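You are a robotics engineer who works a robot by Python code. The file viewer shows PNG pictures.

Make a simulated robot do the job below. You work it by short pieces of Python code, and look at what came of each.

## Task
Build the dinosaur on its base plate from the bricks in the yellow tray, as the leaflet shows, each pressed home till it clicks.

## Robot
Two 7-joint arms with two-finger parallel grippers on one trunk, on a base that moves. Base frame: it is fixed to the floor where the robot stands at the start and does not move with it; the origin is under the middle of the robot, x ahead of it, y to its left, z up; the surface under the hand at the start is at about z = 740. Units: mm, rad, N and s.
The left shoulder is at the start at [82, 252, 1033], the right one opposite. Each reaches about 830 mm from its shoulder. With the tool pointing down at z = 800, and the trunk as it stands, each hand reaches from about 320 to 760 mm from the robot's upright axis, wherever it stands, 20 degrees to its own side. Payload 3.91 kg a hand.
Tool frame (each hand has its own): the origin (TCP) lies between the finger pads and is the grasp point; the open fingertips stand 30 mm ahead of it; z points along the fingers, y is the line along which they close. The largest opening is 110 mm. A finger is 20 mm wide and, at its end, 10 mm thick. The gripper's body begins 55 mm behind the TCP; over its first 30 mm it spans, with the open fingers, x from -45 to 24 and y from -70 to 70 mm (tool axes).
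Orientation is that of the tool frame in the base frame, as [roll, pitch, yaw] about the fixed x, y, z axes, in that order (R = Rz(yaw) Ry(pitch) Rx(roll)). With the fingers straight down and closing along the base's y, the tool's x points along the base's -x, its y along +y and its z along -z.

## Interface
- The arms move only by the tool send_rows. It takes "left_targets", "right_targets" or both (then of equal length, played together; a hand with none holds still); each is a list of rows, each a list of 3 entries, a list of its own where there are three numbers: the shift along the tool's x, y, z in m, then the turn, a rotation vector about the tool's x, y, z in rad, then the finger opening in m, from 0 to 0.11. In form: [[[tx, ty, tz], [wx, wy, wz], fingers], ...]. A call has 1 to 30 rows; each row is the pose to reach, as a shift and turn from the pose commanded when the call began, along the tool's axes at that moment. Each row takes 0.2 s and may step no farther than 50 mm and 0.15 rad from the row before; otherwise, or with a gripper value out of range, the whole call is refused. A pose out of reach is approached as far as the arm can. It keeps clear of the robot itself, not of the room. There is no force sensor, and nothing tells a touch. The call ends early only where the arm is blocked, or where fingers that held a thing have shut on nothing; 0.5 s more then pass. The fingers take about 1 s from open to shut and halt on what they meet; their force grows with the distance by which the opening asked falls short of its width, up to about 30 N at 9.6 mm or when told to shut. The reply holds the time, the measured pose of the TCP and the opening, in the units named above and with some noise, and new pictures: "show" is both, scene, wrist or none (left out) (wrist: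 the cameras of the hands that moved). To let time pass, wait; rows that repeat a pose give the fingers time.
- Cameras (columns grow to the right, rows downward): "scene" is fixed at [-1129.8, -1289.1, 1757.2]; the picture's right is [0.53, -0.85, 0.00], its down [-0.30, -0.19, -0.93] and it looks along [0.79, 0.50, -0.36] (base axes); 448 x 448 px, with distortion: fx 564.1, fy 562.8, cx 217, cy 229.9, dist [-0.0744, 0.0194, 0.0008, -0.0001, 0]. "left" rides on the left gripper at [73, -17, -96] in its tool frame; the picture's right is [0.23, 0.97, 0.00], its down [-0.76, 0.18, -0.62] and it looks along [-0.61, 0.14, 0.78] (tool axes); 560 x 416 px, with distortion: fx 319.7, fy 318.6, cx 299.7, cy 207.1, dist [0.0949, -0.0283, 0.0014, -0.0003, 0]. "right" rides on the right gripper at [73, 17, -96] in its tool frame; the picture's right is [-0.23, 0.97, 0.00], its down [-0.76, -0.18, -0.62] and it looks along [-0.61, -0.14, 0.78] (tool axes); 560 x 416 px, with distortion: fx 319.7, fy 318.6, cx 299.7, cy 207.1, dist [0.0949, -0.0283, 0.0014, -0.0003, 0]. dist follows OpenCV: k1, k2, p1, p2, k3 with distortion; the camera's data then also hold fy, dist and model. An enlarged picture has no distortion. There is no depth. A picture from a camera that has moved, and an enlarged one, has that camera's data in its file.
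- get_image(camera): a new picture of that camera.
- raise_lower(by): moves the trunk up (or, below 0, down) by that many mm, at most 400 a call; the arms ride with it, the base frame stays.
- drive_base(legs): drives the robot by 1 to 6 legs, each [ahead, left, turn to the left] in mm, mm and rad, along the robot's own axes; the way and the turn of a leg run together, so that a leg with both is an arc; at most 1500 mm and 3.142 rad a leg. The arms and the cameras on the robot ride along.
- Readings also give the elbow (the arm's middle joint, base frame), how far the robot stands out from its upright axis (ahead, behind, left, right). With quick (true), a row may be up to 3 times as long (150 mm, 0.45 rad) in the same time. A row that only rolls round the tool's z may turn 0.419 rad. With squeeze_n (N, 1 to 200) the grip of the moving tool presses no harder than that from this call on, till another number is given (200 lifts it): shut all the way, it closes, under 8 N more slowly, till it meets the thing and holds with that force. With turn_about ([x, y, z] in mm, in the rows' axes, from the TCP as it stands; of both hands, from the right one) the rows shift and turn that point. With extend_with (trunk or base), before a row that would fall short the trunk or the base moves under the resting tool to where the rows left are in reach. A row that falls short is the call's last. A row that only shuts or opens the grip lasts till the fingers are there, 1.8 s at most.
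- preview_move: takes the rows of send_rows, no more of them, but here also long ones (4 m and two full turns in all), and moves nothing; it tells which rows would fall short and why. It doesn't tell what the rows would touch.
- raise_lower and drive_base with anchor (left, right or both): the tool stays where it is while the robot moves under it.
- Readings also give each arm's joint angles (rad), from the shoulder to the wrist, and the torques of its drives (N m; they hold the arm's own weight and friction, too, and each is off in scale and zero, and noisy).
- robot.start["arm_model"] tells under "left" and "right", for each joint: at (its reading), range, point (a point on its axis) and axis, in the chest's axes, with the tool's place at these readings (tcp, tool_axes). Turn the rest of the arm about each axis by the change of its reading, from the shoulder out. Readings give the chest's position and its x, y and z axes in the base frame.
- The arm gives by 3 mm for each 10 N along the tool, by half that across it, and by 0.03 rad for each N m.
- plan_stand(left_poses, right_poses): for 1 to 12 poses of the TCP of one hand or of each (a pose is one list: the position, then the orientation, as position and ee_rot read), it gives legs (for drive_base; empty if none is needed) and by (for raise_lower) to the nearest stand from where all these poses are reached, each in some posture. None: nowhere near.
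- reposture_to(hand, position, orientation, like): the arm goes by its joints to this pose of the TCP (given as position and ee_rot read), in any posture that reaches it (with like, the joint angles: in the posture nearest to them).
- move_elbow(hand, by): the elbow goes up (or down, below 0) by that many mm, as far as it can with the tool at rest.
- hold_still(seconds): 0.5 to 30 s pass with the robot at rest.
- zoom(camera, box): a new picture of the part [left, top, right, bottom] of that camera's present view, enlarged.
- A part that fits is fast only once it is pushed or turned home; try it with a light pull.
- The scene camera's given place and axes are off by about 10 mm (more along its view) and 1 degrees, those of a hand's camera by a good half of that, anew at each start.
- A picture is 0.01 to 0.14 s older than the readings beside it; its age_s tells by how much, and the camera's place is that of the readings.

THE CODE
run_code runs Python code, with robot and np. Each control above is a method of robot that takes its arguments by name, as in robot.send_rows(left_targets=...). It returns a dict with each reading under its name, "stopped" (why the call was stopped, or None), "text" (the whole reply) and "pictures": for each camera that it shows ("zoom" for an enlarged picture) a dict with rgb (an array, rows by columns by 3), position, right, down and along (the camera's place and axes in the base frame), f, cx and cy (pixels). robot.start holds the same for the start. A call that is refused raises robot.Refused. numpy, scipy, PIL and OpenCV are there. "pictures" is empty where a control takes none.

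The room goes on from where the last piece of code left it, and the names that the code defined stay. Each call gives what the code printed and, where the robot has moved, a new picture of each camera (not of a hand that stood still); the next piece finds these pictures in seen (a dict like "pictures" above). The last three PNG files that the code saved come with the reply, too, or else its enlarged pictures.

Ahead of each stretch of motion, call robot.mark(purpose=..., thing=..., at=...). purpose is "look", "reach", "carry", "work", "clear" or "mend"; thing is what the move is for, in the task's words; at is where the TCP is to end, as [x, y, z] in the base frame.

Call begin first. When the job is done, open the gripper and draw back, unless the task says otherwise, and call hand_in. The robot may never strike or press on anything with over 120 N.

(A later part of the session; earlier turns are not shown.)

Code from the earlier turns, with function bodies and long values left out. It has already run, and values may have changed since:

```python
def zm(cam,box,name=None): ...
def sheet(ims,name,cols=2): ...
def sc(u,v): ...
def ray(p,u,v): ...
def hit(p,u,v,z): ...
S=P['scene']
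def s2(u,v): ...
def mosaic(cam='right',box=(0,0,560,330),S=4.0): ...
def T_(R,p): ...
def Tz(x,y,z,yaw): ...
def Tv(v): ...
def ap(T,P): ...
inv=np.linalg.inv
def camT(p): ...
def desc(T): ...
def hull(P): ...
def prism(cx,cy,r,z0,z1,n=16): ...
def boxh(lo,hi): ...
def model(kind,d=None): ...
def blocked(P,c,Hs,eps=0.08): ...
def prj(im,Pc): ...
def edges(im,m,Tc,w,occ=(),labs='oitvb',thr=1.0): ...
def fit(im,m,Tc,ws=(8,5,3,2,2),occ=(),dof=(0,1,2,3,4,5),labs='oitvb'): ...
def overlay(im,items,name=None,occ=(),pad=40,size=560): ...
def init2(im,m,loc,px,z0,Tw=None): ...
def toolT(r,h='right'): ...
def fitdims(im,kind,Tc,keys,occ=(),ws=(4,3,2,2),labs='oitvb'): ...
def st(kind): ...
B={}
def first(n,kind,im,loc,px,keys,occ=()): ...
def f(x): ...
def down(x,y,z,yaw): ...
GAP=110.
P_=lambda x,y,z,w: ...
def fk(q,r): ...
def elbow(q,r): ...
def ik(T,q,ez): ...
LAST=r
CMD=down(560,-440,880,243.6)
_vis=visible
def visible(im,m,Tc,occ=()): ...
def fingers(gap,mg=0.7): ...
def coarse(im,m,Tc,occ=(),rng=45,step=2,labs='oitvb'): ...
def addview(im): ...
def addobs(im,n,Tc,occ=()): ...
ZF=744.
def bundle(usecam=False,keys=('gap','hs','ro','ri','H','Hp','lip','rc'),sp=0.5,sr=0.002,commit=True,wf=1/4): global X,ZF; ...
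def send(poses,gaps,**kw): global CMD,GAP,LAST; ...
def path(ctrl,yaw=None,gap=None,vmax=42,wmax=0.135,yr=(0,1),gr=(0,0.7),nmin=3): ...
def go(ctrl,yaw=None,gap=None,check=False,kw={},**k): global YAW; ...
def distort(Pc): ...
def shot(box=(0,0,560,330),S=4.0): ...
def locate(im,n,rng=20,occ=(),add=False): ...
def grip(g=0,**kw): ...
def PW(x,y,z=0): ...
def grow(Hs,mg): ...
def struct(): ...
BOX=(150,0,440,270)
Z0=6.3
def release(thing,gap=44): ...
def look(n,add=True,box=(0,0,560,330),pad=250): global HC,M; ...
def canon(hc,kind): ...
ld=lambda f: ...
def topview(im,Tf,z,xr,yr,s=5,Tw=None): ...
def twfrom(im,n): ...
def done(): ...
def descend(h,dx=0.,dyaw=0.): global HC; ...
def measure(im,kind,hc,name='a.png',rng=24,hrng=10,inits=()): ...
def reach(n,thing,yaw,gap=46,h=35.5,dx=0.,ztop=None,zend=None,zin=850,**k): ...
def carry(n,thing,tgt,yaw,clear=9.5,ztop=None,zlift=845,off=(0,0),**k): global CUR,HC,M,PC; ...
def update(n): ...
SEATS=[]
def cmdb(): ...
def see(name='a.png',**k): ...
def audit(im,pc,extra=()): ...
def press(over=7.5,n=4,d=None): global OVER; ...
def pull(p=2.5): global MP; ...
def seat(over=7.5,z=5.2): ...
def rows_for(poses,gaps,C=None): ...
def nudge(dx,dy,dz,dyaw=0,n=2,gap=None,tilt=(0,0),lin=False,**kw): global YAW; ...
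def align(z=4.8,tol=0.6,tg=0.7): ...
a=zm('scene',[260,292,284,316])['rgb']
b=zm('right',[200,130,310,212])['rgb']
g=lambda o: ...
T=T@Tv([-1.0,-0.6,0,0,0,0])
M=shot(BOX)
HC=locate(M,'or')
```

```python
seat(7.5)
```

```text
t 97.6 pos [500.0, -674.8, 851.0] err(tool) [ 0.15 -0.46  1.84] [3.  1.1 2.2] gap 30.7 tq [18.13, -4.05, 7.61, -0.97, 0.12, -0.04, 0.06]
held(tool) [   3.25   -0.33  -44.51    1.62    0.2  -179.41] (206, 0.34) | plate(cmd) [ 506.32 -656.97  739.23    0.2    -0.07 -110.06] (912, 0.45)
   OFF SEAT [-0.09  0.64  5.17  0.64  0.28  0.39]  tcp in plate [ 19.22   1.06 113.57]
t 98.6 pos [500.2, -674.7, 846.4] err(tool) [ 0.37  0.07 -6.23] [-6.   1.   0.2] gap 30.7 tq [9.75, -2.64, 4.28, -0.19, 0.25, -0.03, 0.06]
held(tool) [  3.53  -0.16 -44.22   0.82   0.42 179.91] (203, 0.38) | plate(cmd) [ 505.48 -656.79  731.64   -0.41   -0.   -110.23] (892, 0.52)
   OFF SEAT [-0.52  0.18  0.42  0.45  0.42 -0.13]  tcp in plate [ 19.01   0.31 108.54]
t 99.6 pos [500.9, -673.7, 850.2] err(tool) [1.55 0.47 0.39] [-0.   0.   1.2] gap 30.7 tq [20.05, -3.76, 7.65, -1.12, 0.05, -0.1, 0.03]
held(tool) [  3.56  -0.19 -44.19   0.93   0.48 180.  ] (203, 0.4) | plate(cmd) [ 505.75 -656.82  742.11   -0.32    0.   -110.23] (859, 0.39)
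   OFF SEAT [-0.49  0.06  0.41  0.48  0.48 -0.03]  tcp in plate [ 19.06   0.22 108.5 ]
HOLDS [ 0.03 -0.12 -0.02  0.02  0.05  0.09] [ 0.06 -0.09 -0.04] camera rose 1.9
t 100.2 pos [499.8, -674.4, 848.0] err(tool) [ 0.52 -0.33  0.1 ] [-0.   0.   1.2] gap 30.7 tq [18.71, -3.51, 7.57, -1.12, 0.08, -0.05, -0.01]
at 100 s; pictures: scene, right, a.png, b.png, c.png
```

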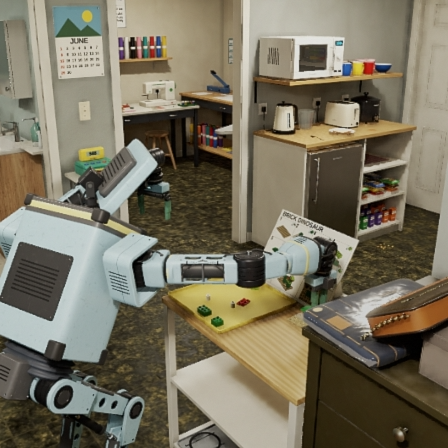

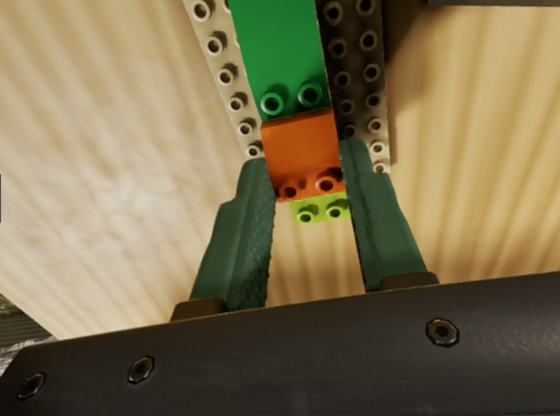

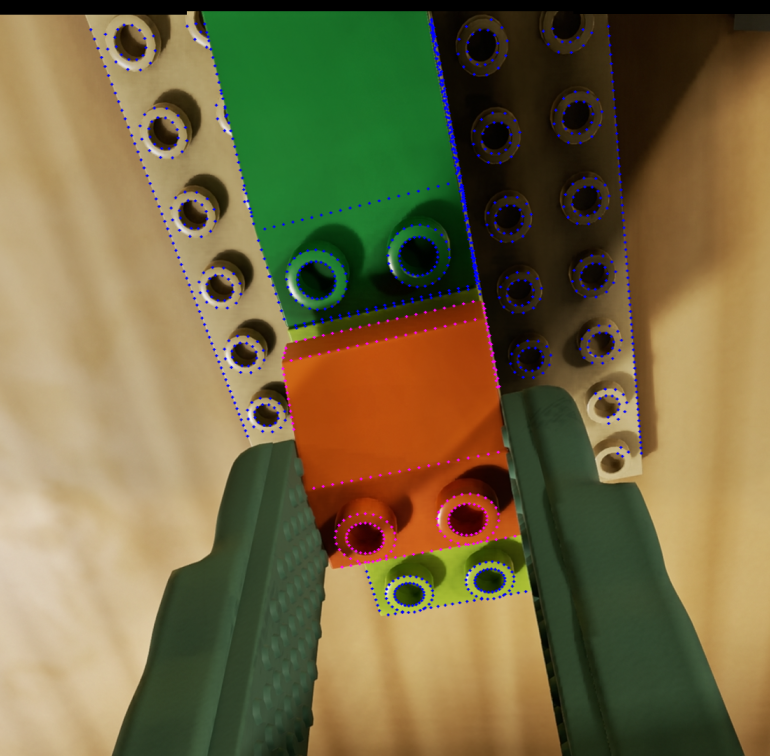

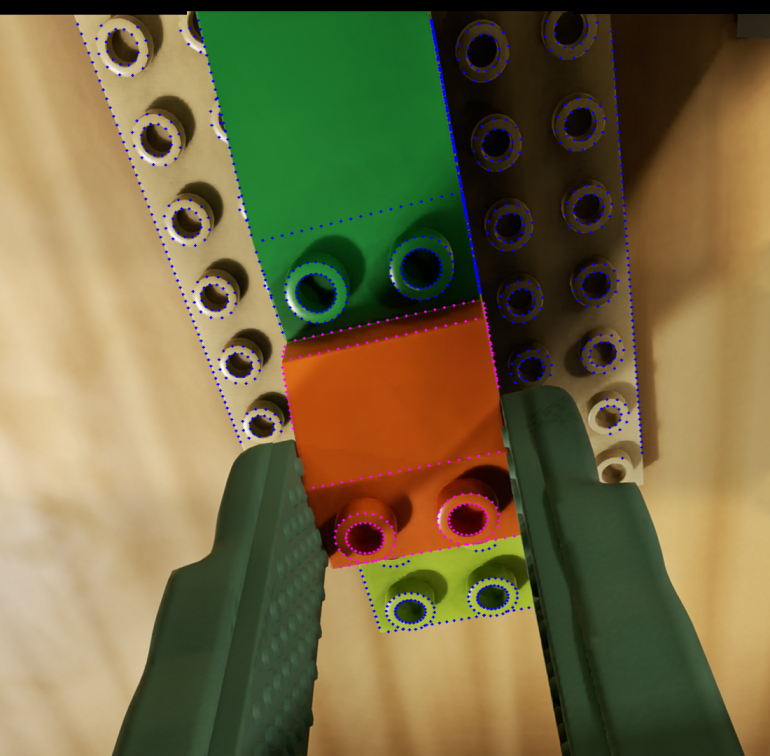

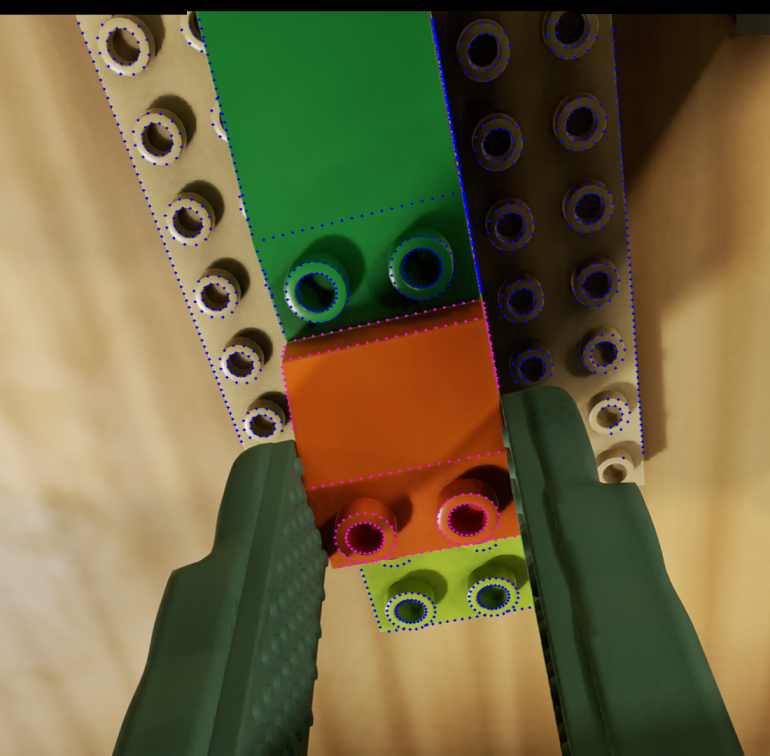

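```python
_vis2=visible
def visible(im,m,Tc,occ=()): return _vis(im,m,Tc,occ) if im.get('scene') else _vis2(im,m,Tc,occ)
def szoom(P,h=36):
    Pc=ap(inv(camT(S)),[P])[0]; x,y=Pc[:2]/Pc[2]; r2=x*x+y*y; k=1-0.0744*r2+0.0194*r2*r2; u,v=217+564.1*x*k,229.9+562.8*y*k
    p=zm('scene',[u-h,v-h,u+h,v+h]); p['scene']=True; return p
out=[]; offs=[]
for n in('red','w1','w2','ls'):
    im=szoom(B[n]['T'][:3,3]+[0,0,10],20); m=model(B[n]['kind']); Tc=coarse(im,m,inv(camT(im))@B[n]['T'],rng=40)
    d=camT(im)[:3,:3]@Tc[:3,3]; T=B[n]['T'].copy(); T[:3,3]=im['position']+d*(ZF-im['position'][2])/d[2]
    Tc,q=fit(im,m,inv(camT(im))@T,dof=(0,1) if n[0]=='w' else (0,1,5),ws=(4,3,2)); e=desc(camT(im)@Tc)-desc(B[n]['T']); print(n,desc(B[n]['T']),e,q); offs.append(e); out.append(overlay(im,[(m,Tc)],size=330,pad=15))
im=szoom([338,-372,752],20); out.append(im['rgb']); IMG3=im
sheet(out,'a.png',3)
```

```text
red [ 516.44 -372.56  743.22    0.      0.     -4.51] [ 5.32 -0.1   0.    0.    0.    0.24] (416, 0.35)
w1 [ 467.95 -354.82  743.22    0.      0.     -0.24] [ 4.72 -0.04  0.   -0.    0.    0.  ] (101, 0.42)
w2 [ 469.08 -245.59  743.22    0.      0.     -0.31] [ 4.23  0.13  0.   -0.    0.    0.  ] (102, 0.37)
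ls [ 656.03 -347.04  743.22    0.      0.   -157.39] [16.13 25.53  0.    0.    0.    0.84] (185, 0.82)
at 100 s; pictures: a.png
```

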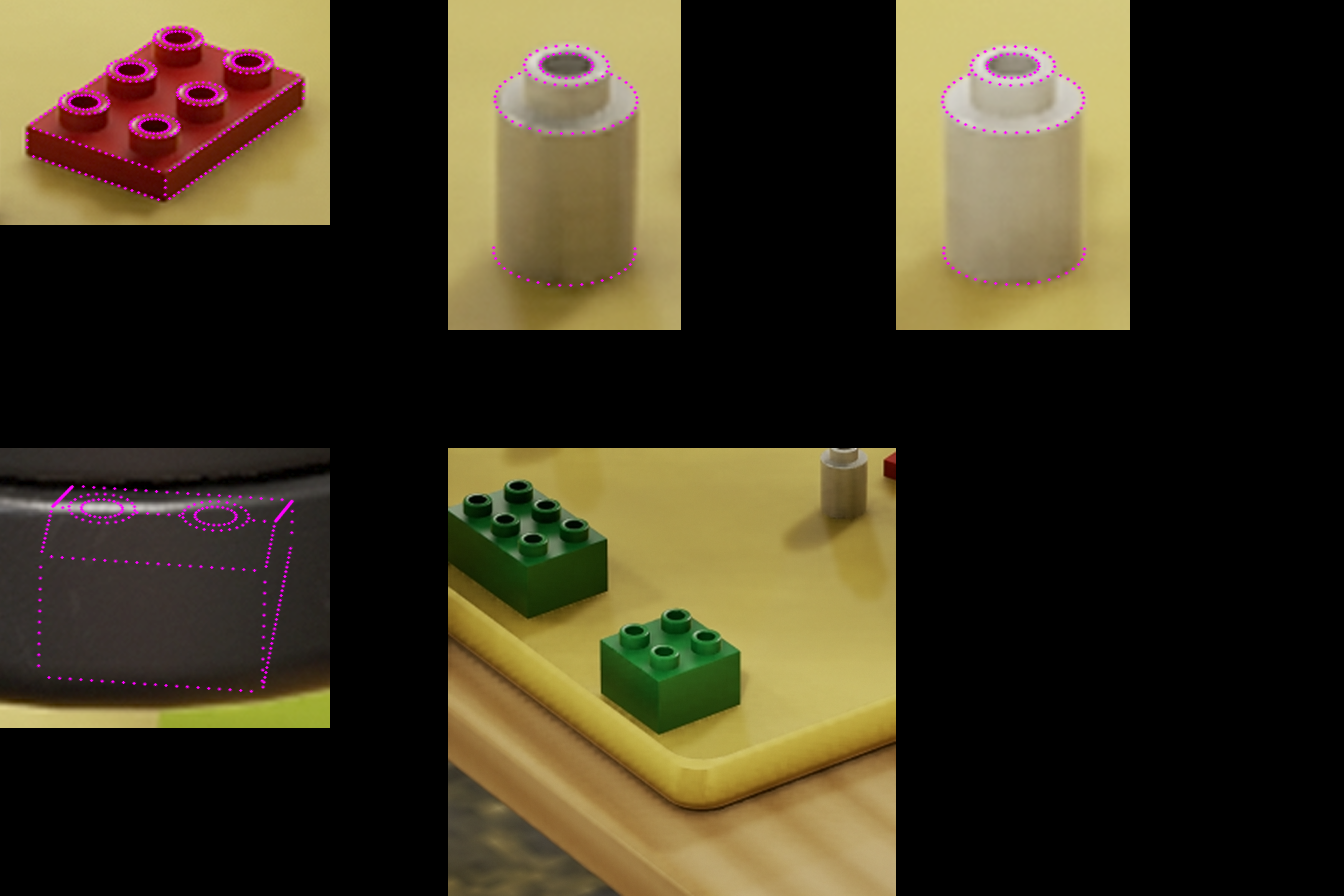

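```python
im=IMG3; im['Tw']=camT(im); m=model('b22')
T=init2(im,m,st('b22'),[(216,203),(186,183),(257,188),(227,167)],ZF)
Tc,q=fit(im,m,inv(camT(im))@T,dof=(0,1,5),ws=(4,3,2)); T=camT(im)@Tc; print(desc(T),q)
sheet([topview(im,T,10.5,(-60,60),(-60,100),4),overlay(im,[(m,Tc)],size=400)],'a.png')
p=desc(T); B['g3']=dict(kind='b22',T=Tz(p[0]-4.2,p[1],ZF,p[5]-0.2)); print(desc(B['g3']['T']))
```

```text
[ 336.87 -371.92  743.22    0.      0.    -22.23] (317, 0.39)
[ 332.67 -371.92  743.22    0.      0.    -22.43]
at 100 s; pictures: a.png
```

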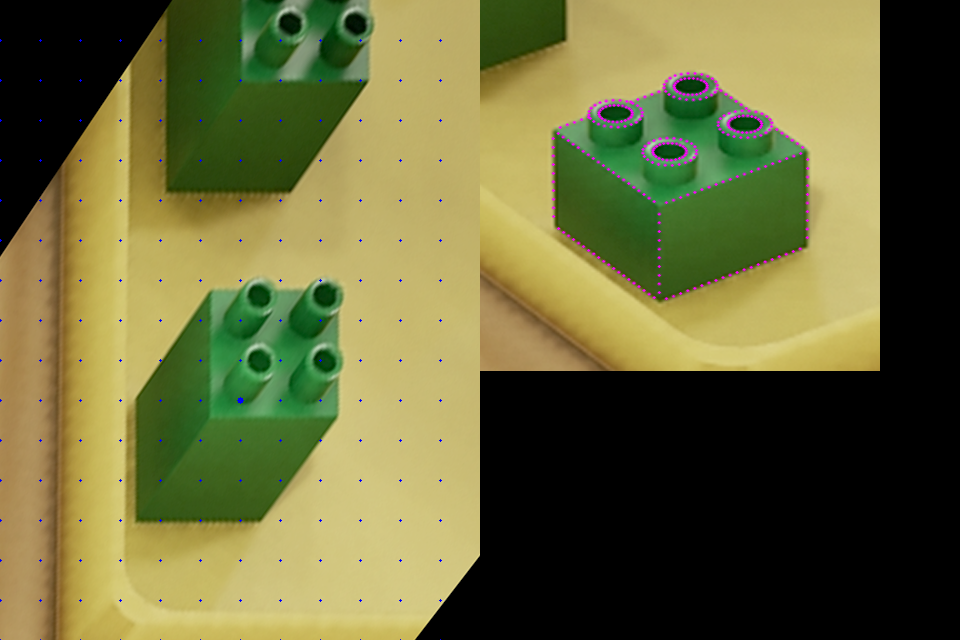

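```python
done(); SEATS.clear()
release('orange slope brick',46)
reach('g3','green 2x2 brick (neck)',157.6,gap=46,zend=ZF+58,ztop=885,zin=850,yr=(0.22,0.85))
look('g3'); print(LAST['right_joint angles'])
```

```text
plate by command [ 505.75 -656.82  739.61   -0.32    0.   -110.23]
t 100.7 pos [499.8, -674.4, 847.9] err(tool) [ 0.52 -0.32  0.2 ] [-0.  -2.   1.2] gap 46.6 tq [19.19, -3.79, 7.25, -1.1, 0.09, -0.14, 0.02]
t 105.2 pos [332.5, -371.2, 802.6] err(tool) [ 0.43  0.6  -1.38] [ 1.6 -1.  -0.4] gap 46.6 tq [8.66, 0.56, 7.43, 0.31, 0.08, -0.08, -0.04]
g3 world [ 333.1  -371.02  744.33    0.04    0.09  -22.41] tool [ -0.43  -0.49 -58.27   0.13   0.15 179.97] (305, 0.21)
[2.147, 1.567, -1.719, 2.426, 1.445, -1.466, 1.258]
at 105 s; pictures: scene, right, a.png
```

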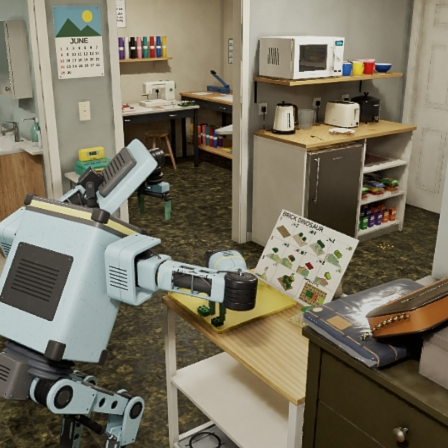

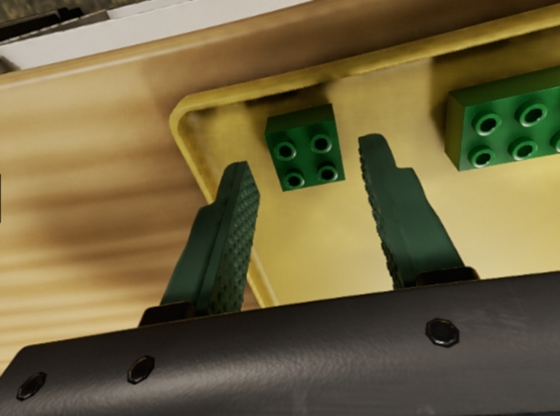

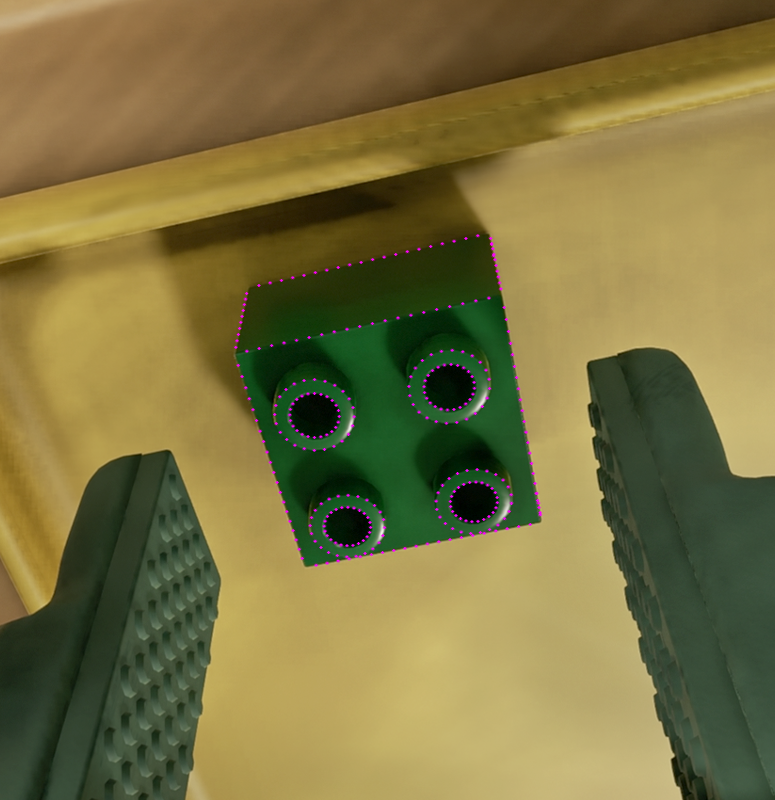

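```python
descend(35.5)
r=grip(0)
if 29<r['right_finger_gap']<33:
    carry('g3','green 2x2 brick (neck)',(48,0,Z0+57.6,0),249.8,zlift=875,off=(3,0))
```

```text
t 106.4 pos [333.1, -371.0, 777.0] err(tool) [0.38 0.22 1.45] [ 1.6  1.  -0.4] gap 46.6 tq [9.93, 1.24, 7.54, 0.65, 0.08, -0.15, -0.01]
t 106.9 pos [333.5, -371.5, 778.9] err(tool) [-0.18 -0.09 -0.45] [ 1.6  1.  -0.4] gap 30.8 tq [9.1, 0.84, 7.47, 0.7, 0.0, -0.06, 0.01]
t 111.4 pos [487.4, -705.2, 846.8] err(tool) [0.74 0.19 0.7 ] [-1.6  1.  -0.4] gap 30.7 tq [17.99, 0.24, 6.89, -0.38, 0.07, -0.1, 0.04]
held(tool) [ -0.44   0.24 -35.01   0.08   0.09  -0.18] (270, 0.23) | plate(cmd) [ 507.91 -655.54  739.35    0.02   -0.02 -110.11] (1136, 0.36)
   OFF SEAT [ 4.53 -1.72  9.21  0.06  0.12 -0.28]  tcp in plate [ 52.98  -1.95 108.13]
at 111 s; pictures: scene, right, a.png
```

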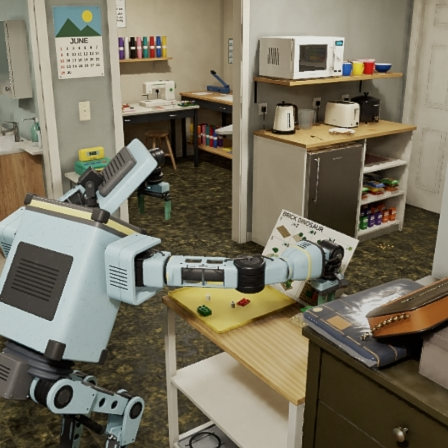

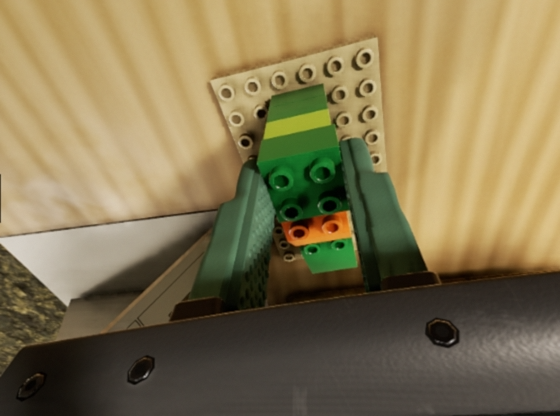

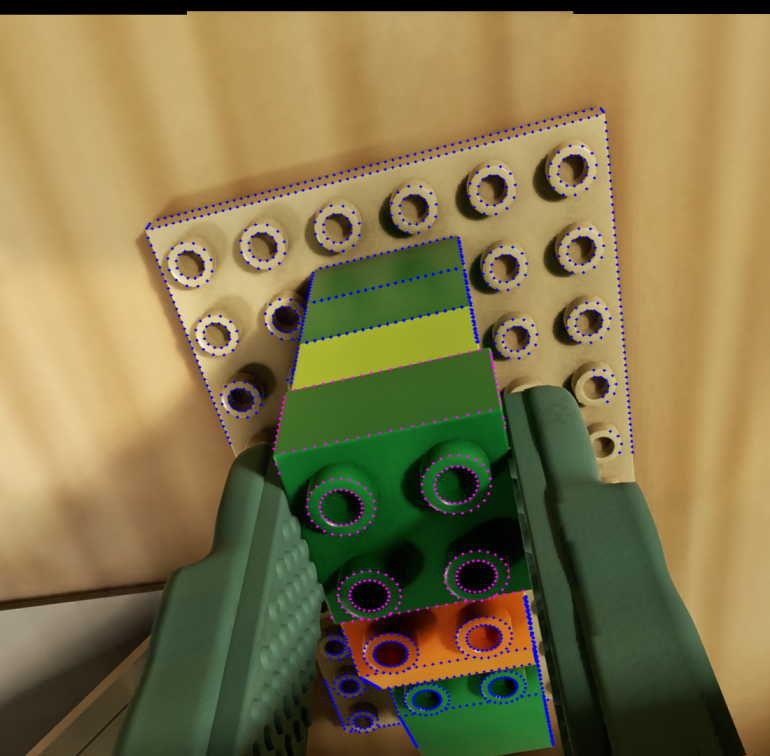

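```python
seat(7.5)
```

```text
t 112.2 pos [491.3, -701.1, 843.3] err(tool) [ 0.08 -0.33  0.19] [-3.6  1.   4.5] gap 30.7 tq [17.94, 0.89, 7.14, -0.24, 0.09, -0.1, 0.02]
held(tool) [ -0.42   0.25 -34.97   0.12   0.11  -0.21] (270, 0.25) | plate(cmd) [ 507.39 -655.8   739.49    0.06   -0.   -109.66] (1063, 0.37)
   OFF SEAT [-0.42  0.09  5.11  0.06  0.12 -0.47]  tcp in plate [ 48.    -0.13 103.99]
t 113.5 pos [492.0, -702.1, 837.5] err(tool) [ 0.5  -1.4  -6.67] [1.6 0.  3.5] gap 30.7 tq [11.0, -0.43, 3.35, 0.08, 0.15, -0.4, 0.07]
held(tool) [ -0.45   0.25 -34.97   0.09   0.14  -0.18] (272, 0.25) | plate(cmd) [ 507.11 -655.68  732.03   -0.3     0.   -109.69] (1010, 0.32)
   OFF SEAT [-0.16 -0.07 -0.06  0.39  0.14 -0.41]  tcp in plate [48.29 -0.5  98.81]
t 115.2 pos [492.5, -700.3, 841.3] err(tool) [-1.37 -1.25 -0.47] [-3.6  4.   4.5] gap 30.7 tq [19.69, -0.25, 7.28, -0.85, 0.04, -0.19, 0.01]
held(tool) [ -0.45   0.26 -34.97   0.12   0.14  -0.19] (272, 0.25) | plate(cmd) [ 507.16 -655.76  741.95   -0.21   -0.07 -109.69] (1013, 0.35)
   OFF SEAT [-0.14 -0.03 -0.05  0.33  0.2  -0.42]  tcp in plate [48.35 -0.42 98.83]
HOLDS [ 0.01  0.04  0.02 -0.06  0.06 -0.01] [0.06 0.08 0.02] camera rose 3.9
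t 116.0 pos [491.2, -701.5, 838.4] err(tool) [ 0.21 -0.44 -0.07] [-3.6  4.   4.5] gap 30.7 tq [18.48, 0.65, 7.14, -0.5, 0.12, -0.05, -0.01]
at 116 s; pictures: scene, right, a.png, b.png, c.png
```

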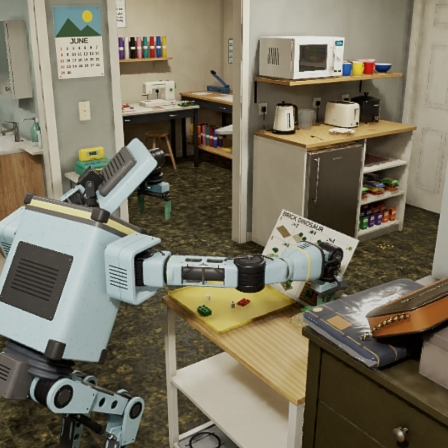

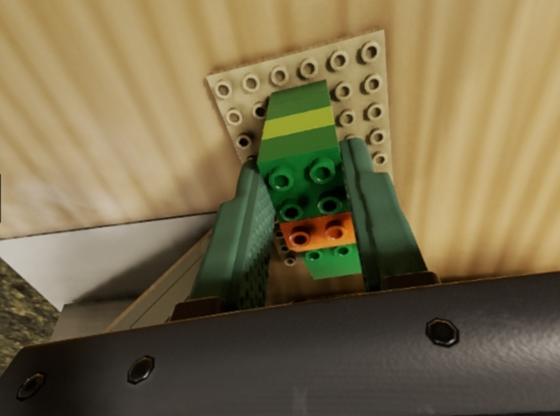

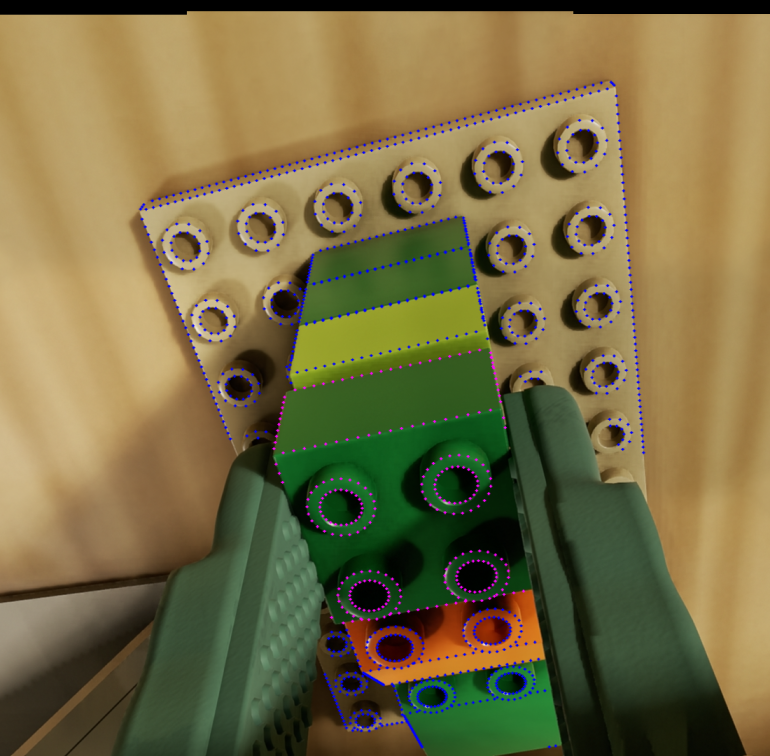

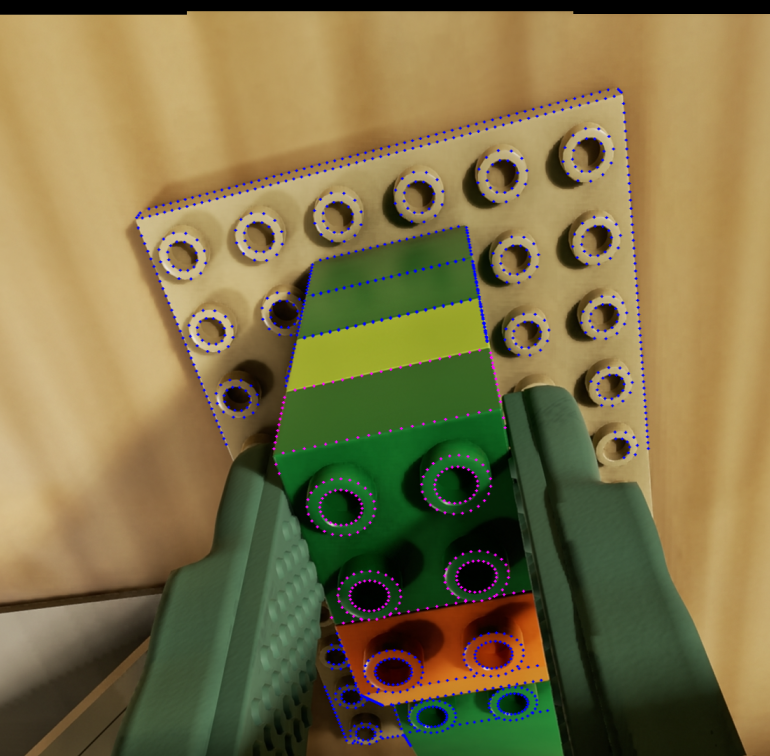

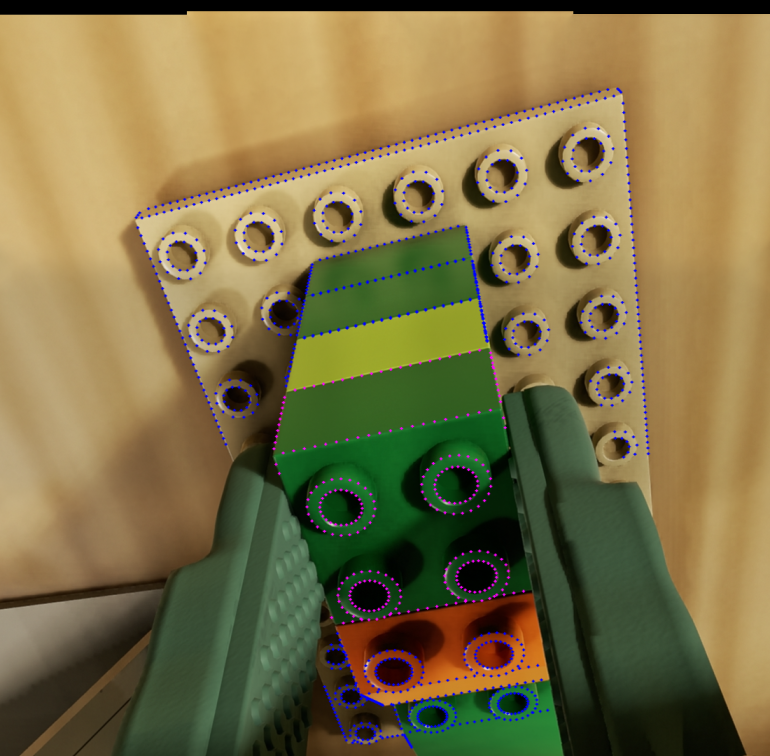

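```python
done(); SEATS.clear()
release('green 2x2 brick (neck)',46)
reach('red','red 2x3 plate (jaw)',175.5,gap=46,dx=8,h=32,zend=ZF+44,ztop=897,zin=850,yr=(0.27,0.8))
look('red'); HR=HC; update('w1')
descend(32.0,dx=8)
M=shot(BOX); HC=locate(M,'red'); overlay(M,[(model('p23'),HC)],'a.png',M['occ'],pad=250,size=800)
```

```text
plate by command [ 507.16 -655.76  739.45   -0.21   -0.07 -109.69]
t 116.6 pos [491.2, -701.6, 838.4] err(tool) [ 0.3  -0.48 -0.07] [-2.6  4.   4.5] gap 45.3 tq [18.3, -0.38, 6.69, -0.7, 0.06, -0.14, 0.03]
t 121.1 pos [525.1, -374.5, 786.7] err(tool) [-0.79 -1.25  0.52] [3.6 3.  2. ] gap 45.3 tq [21.42, 0.04, 9.33, -0.37, 0.03, -0.07, 0.0]
red world [ 517.28 -373.56  742.56    0.15    0.     -4.41] tool [   7.74   -0.47  -44.16    0.35   -0.17 -179.8 ] (417, 0.28)
w1 world [ 468.95 -355.89  741.72    0.      0.     -0.24] tool [  57.33  -14.19  -45.1     0.19   -0.19 -175.62] (55, 0.32)
  -> [ 468.37 -354.54  742.12    0.19   -0.19   -0.12]
t 122.0 pos [524.5, -374.0, 776.1] err(tool) [ 0.11 -1.6  -1.02] [3.6 3.  2. ] gap 45.3 tq [21.55, 1.26, 9.14, 0.05, 0.05, -0.04, 0.0]
red world [ 515.9  -373.36  743.63    0.13    0.04   -4.4 ] tool [   8.53   -0.06  -32.49    0.34   -0.13 -179.78] (411, 0.27)
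at 122 s; pictures: scene, right, a.png
```

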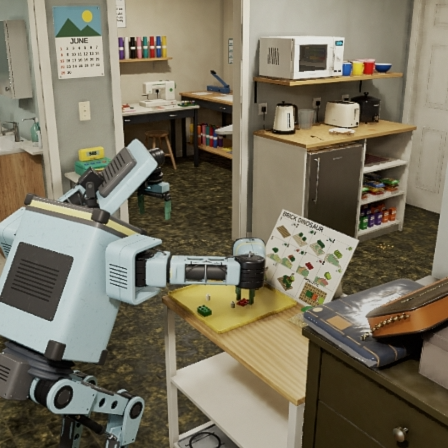

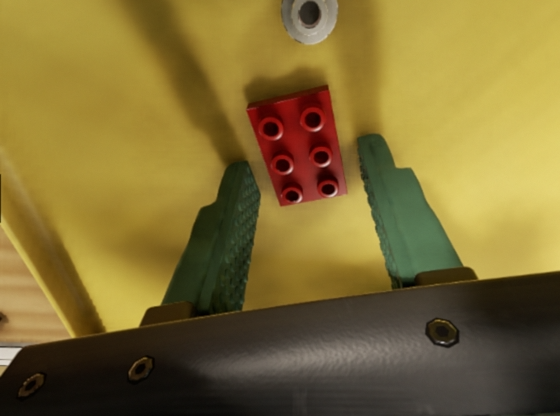

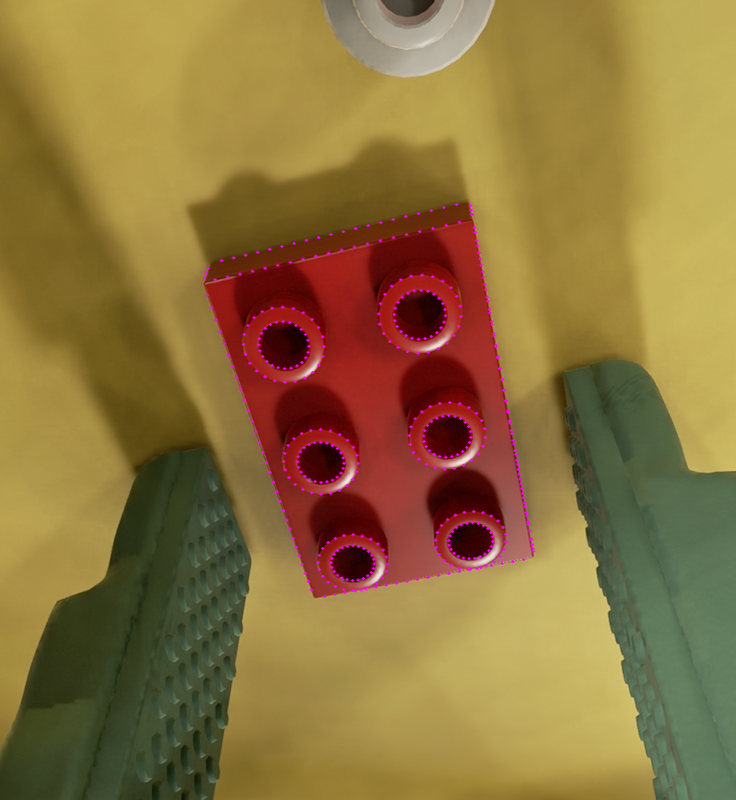

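```python
r=grip(0)
if 29<r['right_finger_gap']<33:
    carry('red','red 2x3 plate (jaw)',(56,0,Z0+76.8,0),250.3,zlift=880,ztop=905,yr=(0.25,0.85))
```

```text
t 122.8 pos [524.4, -374.0, 776.1] err(tool) [ 0.21 -1.61 -1.02] [3.6 1.  2.1] gap 30.9 tq [21.34, 0.71, 9.27, -0.32, 0.06, -0.13, 0.02]
t 126.9 pos [489.9, -699.8, 862.9] err(tool) [-0.19  1.11  0.79] [ 0.6 -1.   2.4] gap 30.9 tq [18.44, -1.48, 6.92, -0.29, -0.01, -0.15, 0.05]
held(tool) [  8.47   0.15 -32.46   0.01   0.17  -0.28] (390, 0.26) | plate(cmd) [ 507.96 -657.67  738.94   -0.04   -0.21 -109.69] (1086, 0.35)
   OFF SEAT [-1.26 -1.61  8.99  0.05  0.38 -0.29]  tcp in plate [ 46.39  -1.78 124.59]
at 127 s; pictures: scene, right, a.png
```

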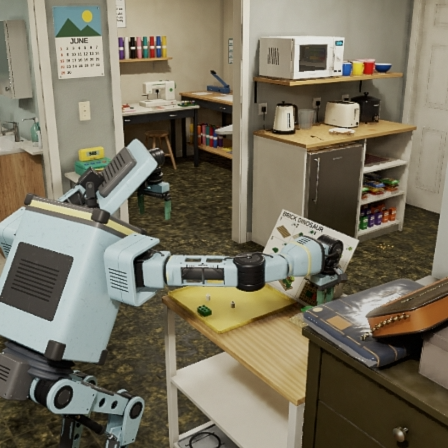

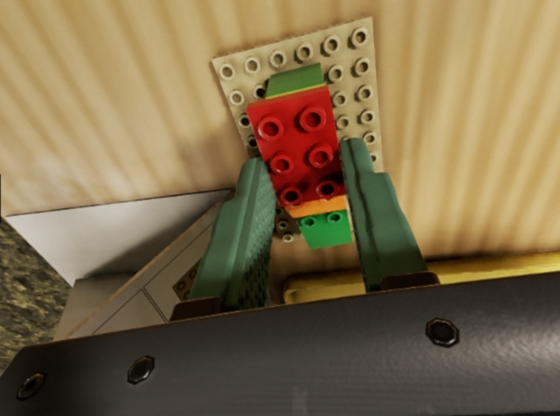

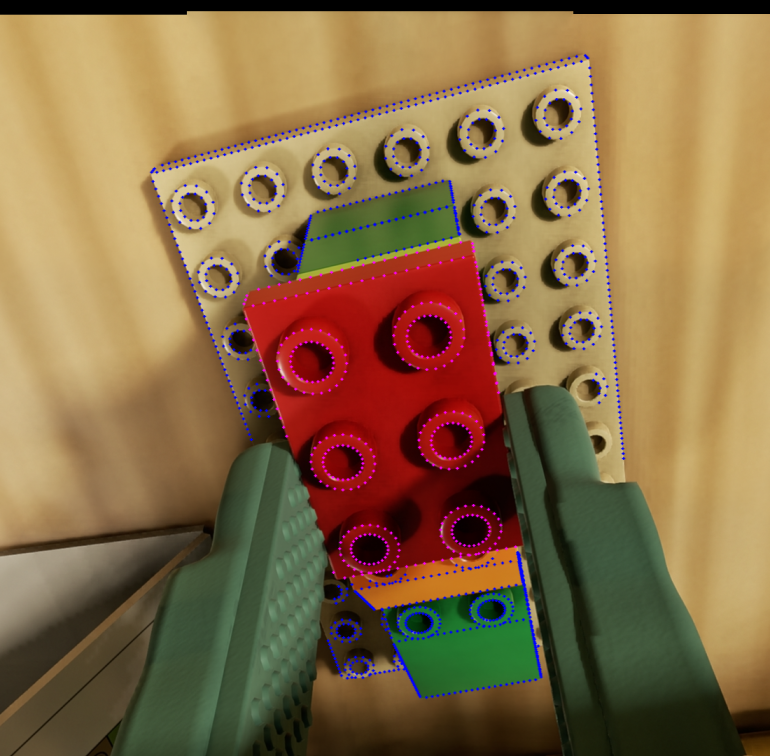

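```python
seat(7.5)
```

```text
t 127.6 pos [491.3, -702.7, 861.3] err(tool) [ 0.81  0.39 -1.4 ] [-1.6 -4.   0.4] gap 30.9 tq [17.88, -1.66, 6.95, -0.31, 0.07, -0.05, 0.02]
held(tool) [  8.56   0.14 -32.34   0.01   0.07  -0.3 ] (392, 0.3) | plate(cmd) [ 508.75 -656.55  737.6    -0.06   -0.16 -109.86] (1078, 0.33)
   OFF SEAT [ 1.34 -0.23  6.69  0.07  0.24  0.15]  tcp in plate [ 48.87  -0.47 122.15]
t 128.6 pos [491.2, -701.9, 855.2] err(tool) [ 1.02  0.91 -9.04] [4.6 1.  1.4] gap 30.9 tq [8.56, -2.15, 3.73, -0.01, 0.6, -0.42, -0.03]
held(tool) [  8.56   0.14 -32.29  -0.16  -0.01  -0.26] (389, 0.33) | plate(cmd) [ 508.07 -656.42  730.78   -0.38    0.08 -109.51] (1064, 0.36)
   OFF SEAT [-0.07 -0.21  0.06  0.22 -0.09 -0.17]  tcp in plate [ 47.33  -0.58 115.44]
t 129.6 pos [492.9, -702.0, 856.8] err(tool) [ 0.55 -0.72 -0.58] [-1.6 -3.  -0.6] gap 30.9 tq [18.19, -1.23, 7.26, -0.51, 0.14, -0.04, -0.01]
held(tool) [  8.55   0.13 -32.29  -0.17   0.01  -0.25] (393, 0.33) | plate(cmd) [ 508.14 -656.56  740.7    -0.24   -0.04 -109.5 ] (1054, 0.36)
   OFF SEAT [-0.01 -0.12  0.08  0.07  0.05 -0.16]  tcp in plate [ 47.46  -0.4  115.48]
HOLDS [ 0.06  0.09  0.02 -0.15  0.14  0.  ] [0.14 0.18 0.04] camera rose 2.9
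t 130.3 pos [493.5, -700.5, 853.8] err(tool) [-1.07 -0.79 -0.08] [-1.6 -3.  -0.6] gap 30.9 tq [18.66, -0.36, 7.09, -0.01, 0.04, -0.04, 0.06]
at 130 s; pictures: scene, right, a.png, b.png, c.png
```

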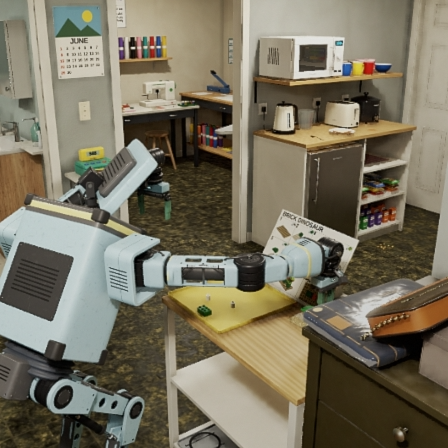

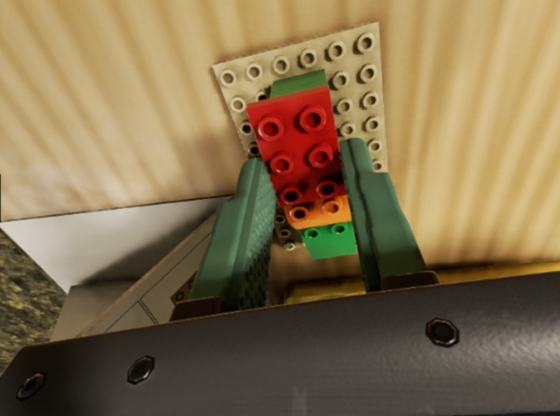

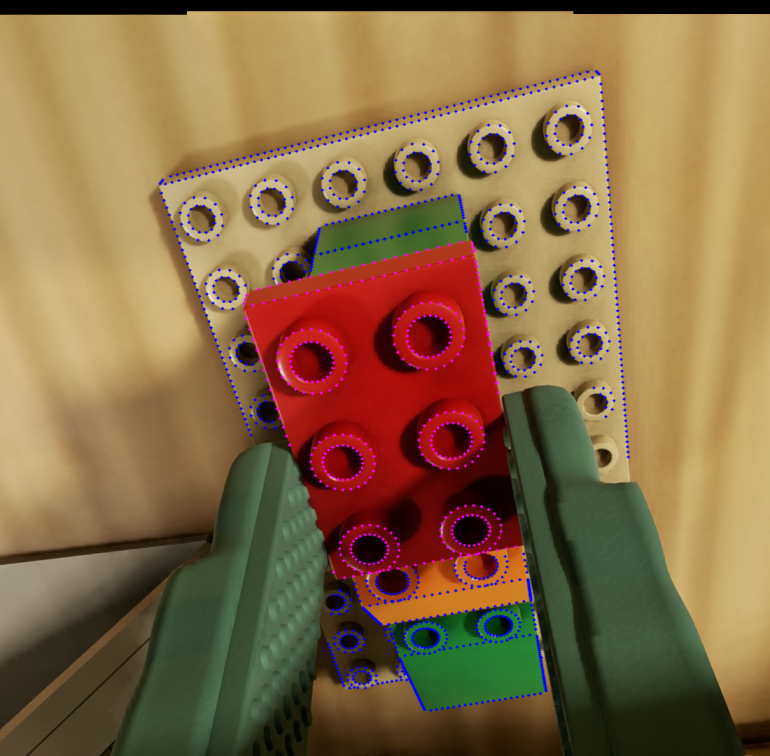

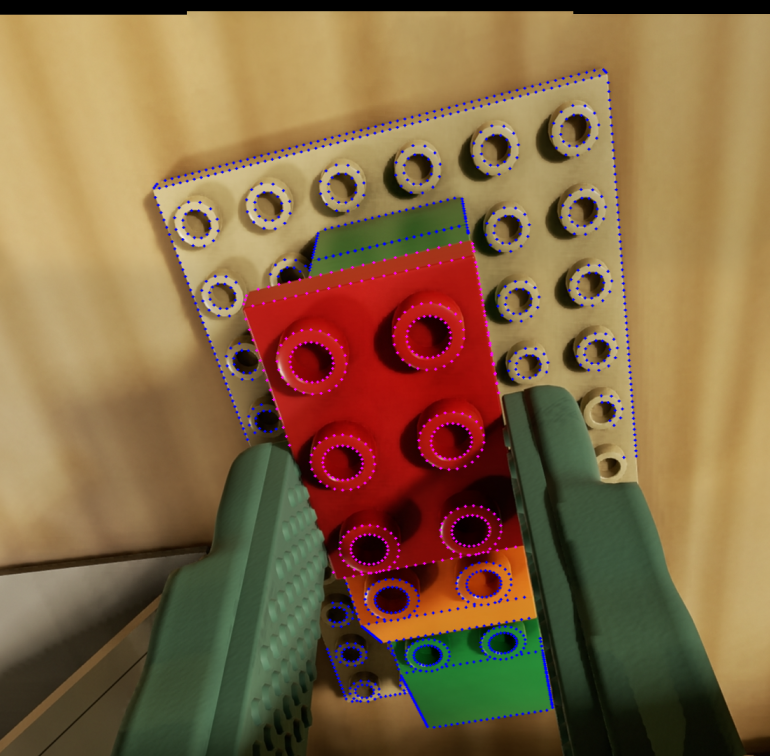

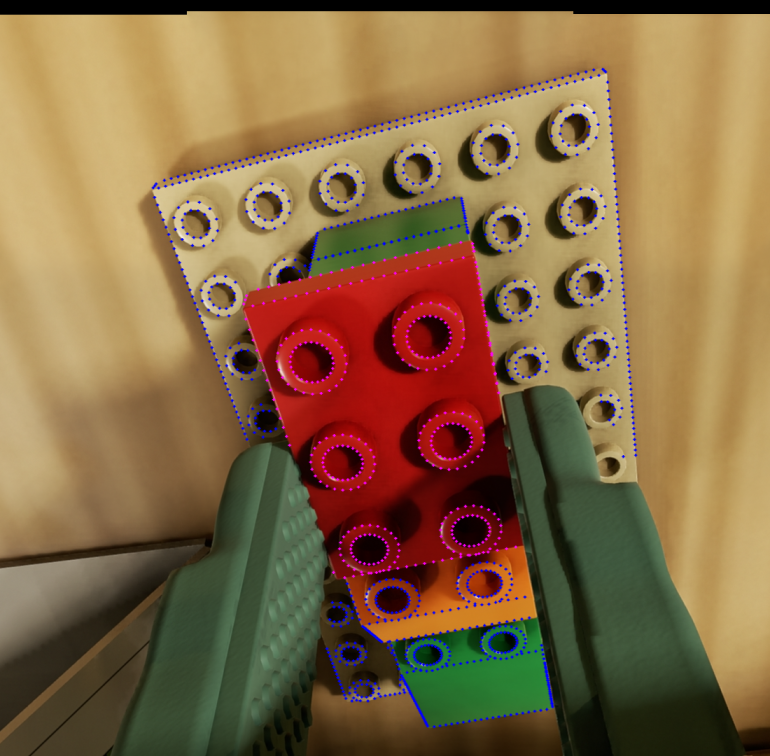

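```python
done(); SEATS.clear()
release('red 2x3 plate (jaw)',42)
reach('ls','lime slope brick (head)',202.6,gap=42,dx=4,h=34.5,ztop=900,zin=855,yr=(0.25,0.8))
look('ls')
```

```text
plate by command [ 508.14 -656.56  738.2    -0.24   -0.04 -109.5 ]
t 130.8 pos [493.5, -700.5, 853.9] err(tool) [-1.07 -0.79 -0.18] [-0.4 -1.  -0.6] gap 41.7 tq [18.51, -1.14, 6.89, -0.71, 0.09, -0.18, -0.01]
t 134.6 pos [653.1, -349.1, 779.6] err(tool) [-0.5  -0.77 -1.88] [-1.6 -1.  -0.1] gap 41.7 tq [29.72, 1.25, 7.92, -0.35, 0.0, -0.1, 0.03]
ls world [ 655.99 -347.87  743.91   -0.13   -0.07 -157.54] tool [ -3.1    0.03 -35.7   -0.03  -0.12  -0.15] (250, 0.28)
at 135 s; pictures: scene, right, a.png
```

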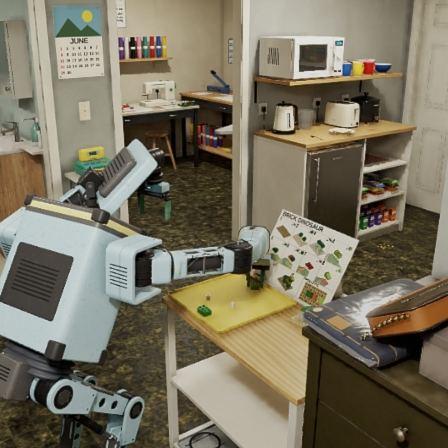

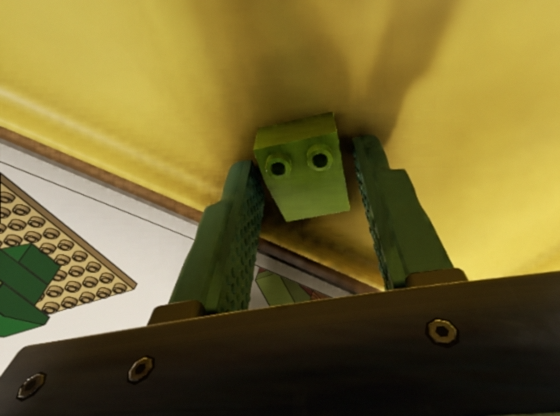

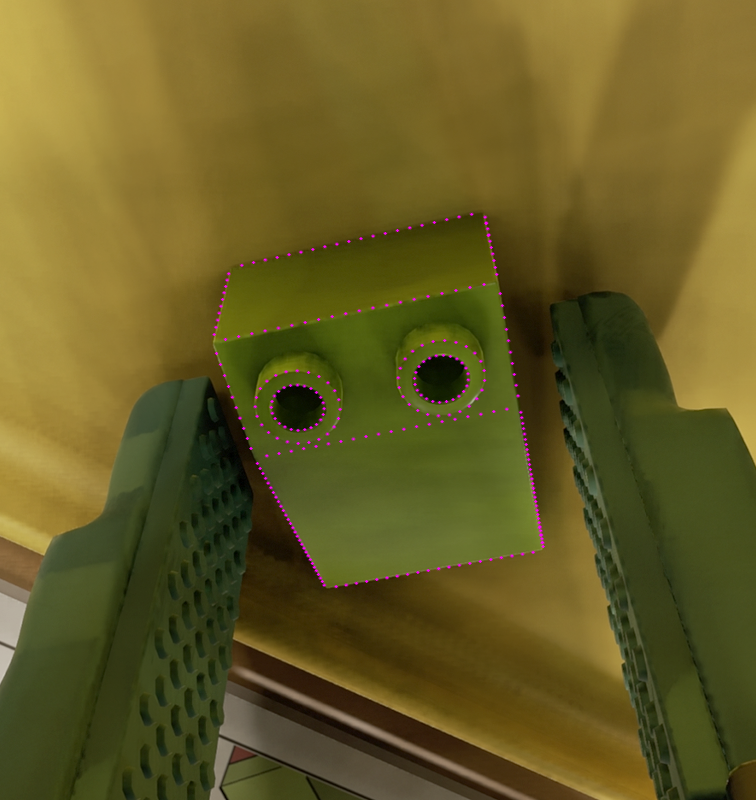

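```python
r=grip(0)
if 29<r['right_finger_gap']<33:
    carry('ls','lime slope brick (head)',(56,0,Z0+83.2,180),70.5,zlift=880,ztop=912,yr=(0.2,0.87),wmax=0.147)
```

```text
t 135.2 pos [653.0, -349.2, 779.6] err(tool) [-0.37 -0.83 -1.88] [-1.6 -1.  -0.1] gap 30.7 tq [29.57, 0.58, 7.86, -0.52, 0.07, -0.16, 0.02]
t 140.9 pos [491.4, -706.6, 873.1] err(tool) [0.14 0.62 0.2 ] [ 0.6 -1.  -3.5] gap 30.7 tq [18.54, -0.84, 6.71, 0.11, 0.06, -0.07, 0.05]
held(tool) [ -3.27   0.17 -35.95   0.04  -0.17   0.33] (212, 0.31) | plate(cmd) [ 506.56 -657.07  737.99   -0.17    0.1  -109.54] (939, 0.38)
   OFF SEAT [-1.02  1.21  9.96  0.13  0.06  0.38]  tcp in plate [ 51.65   1.27 135.4 ]
at 141 s; pictures: scene, right, a.png
```

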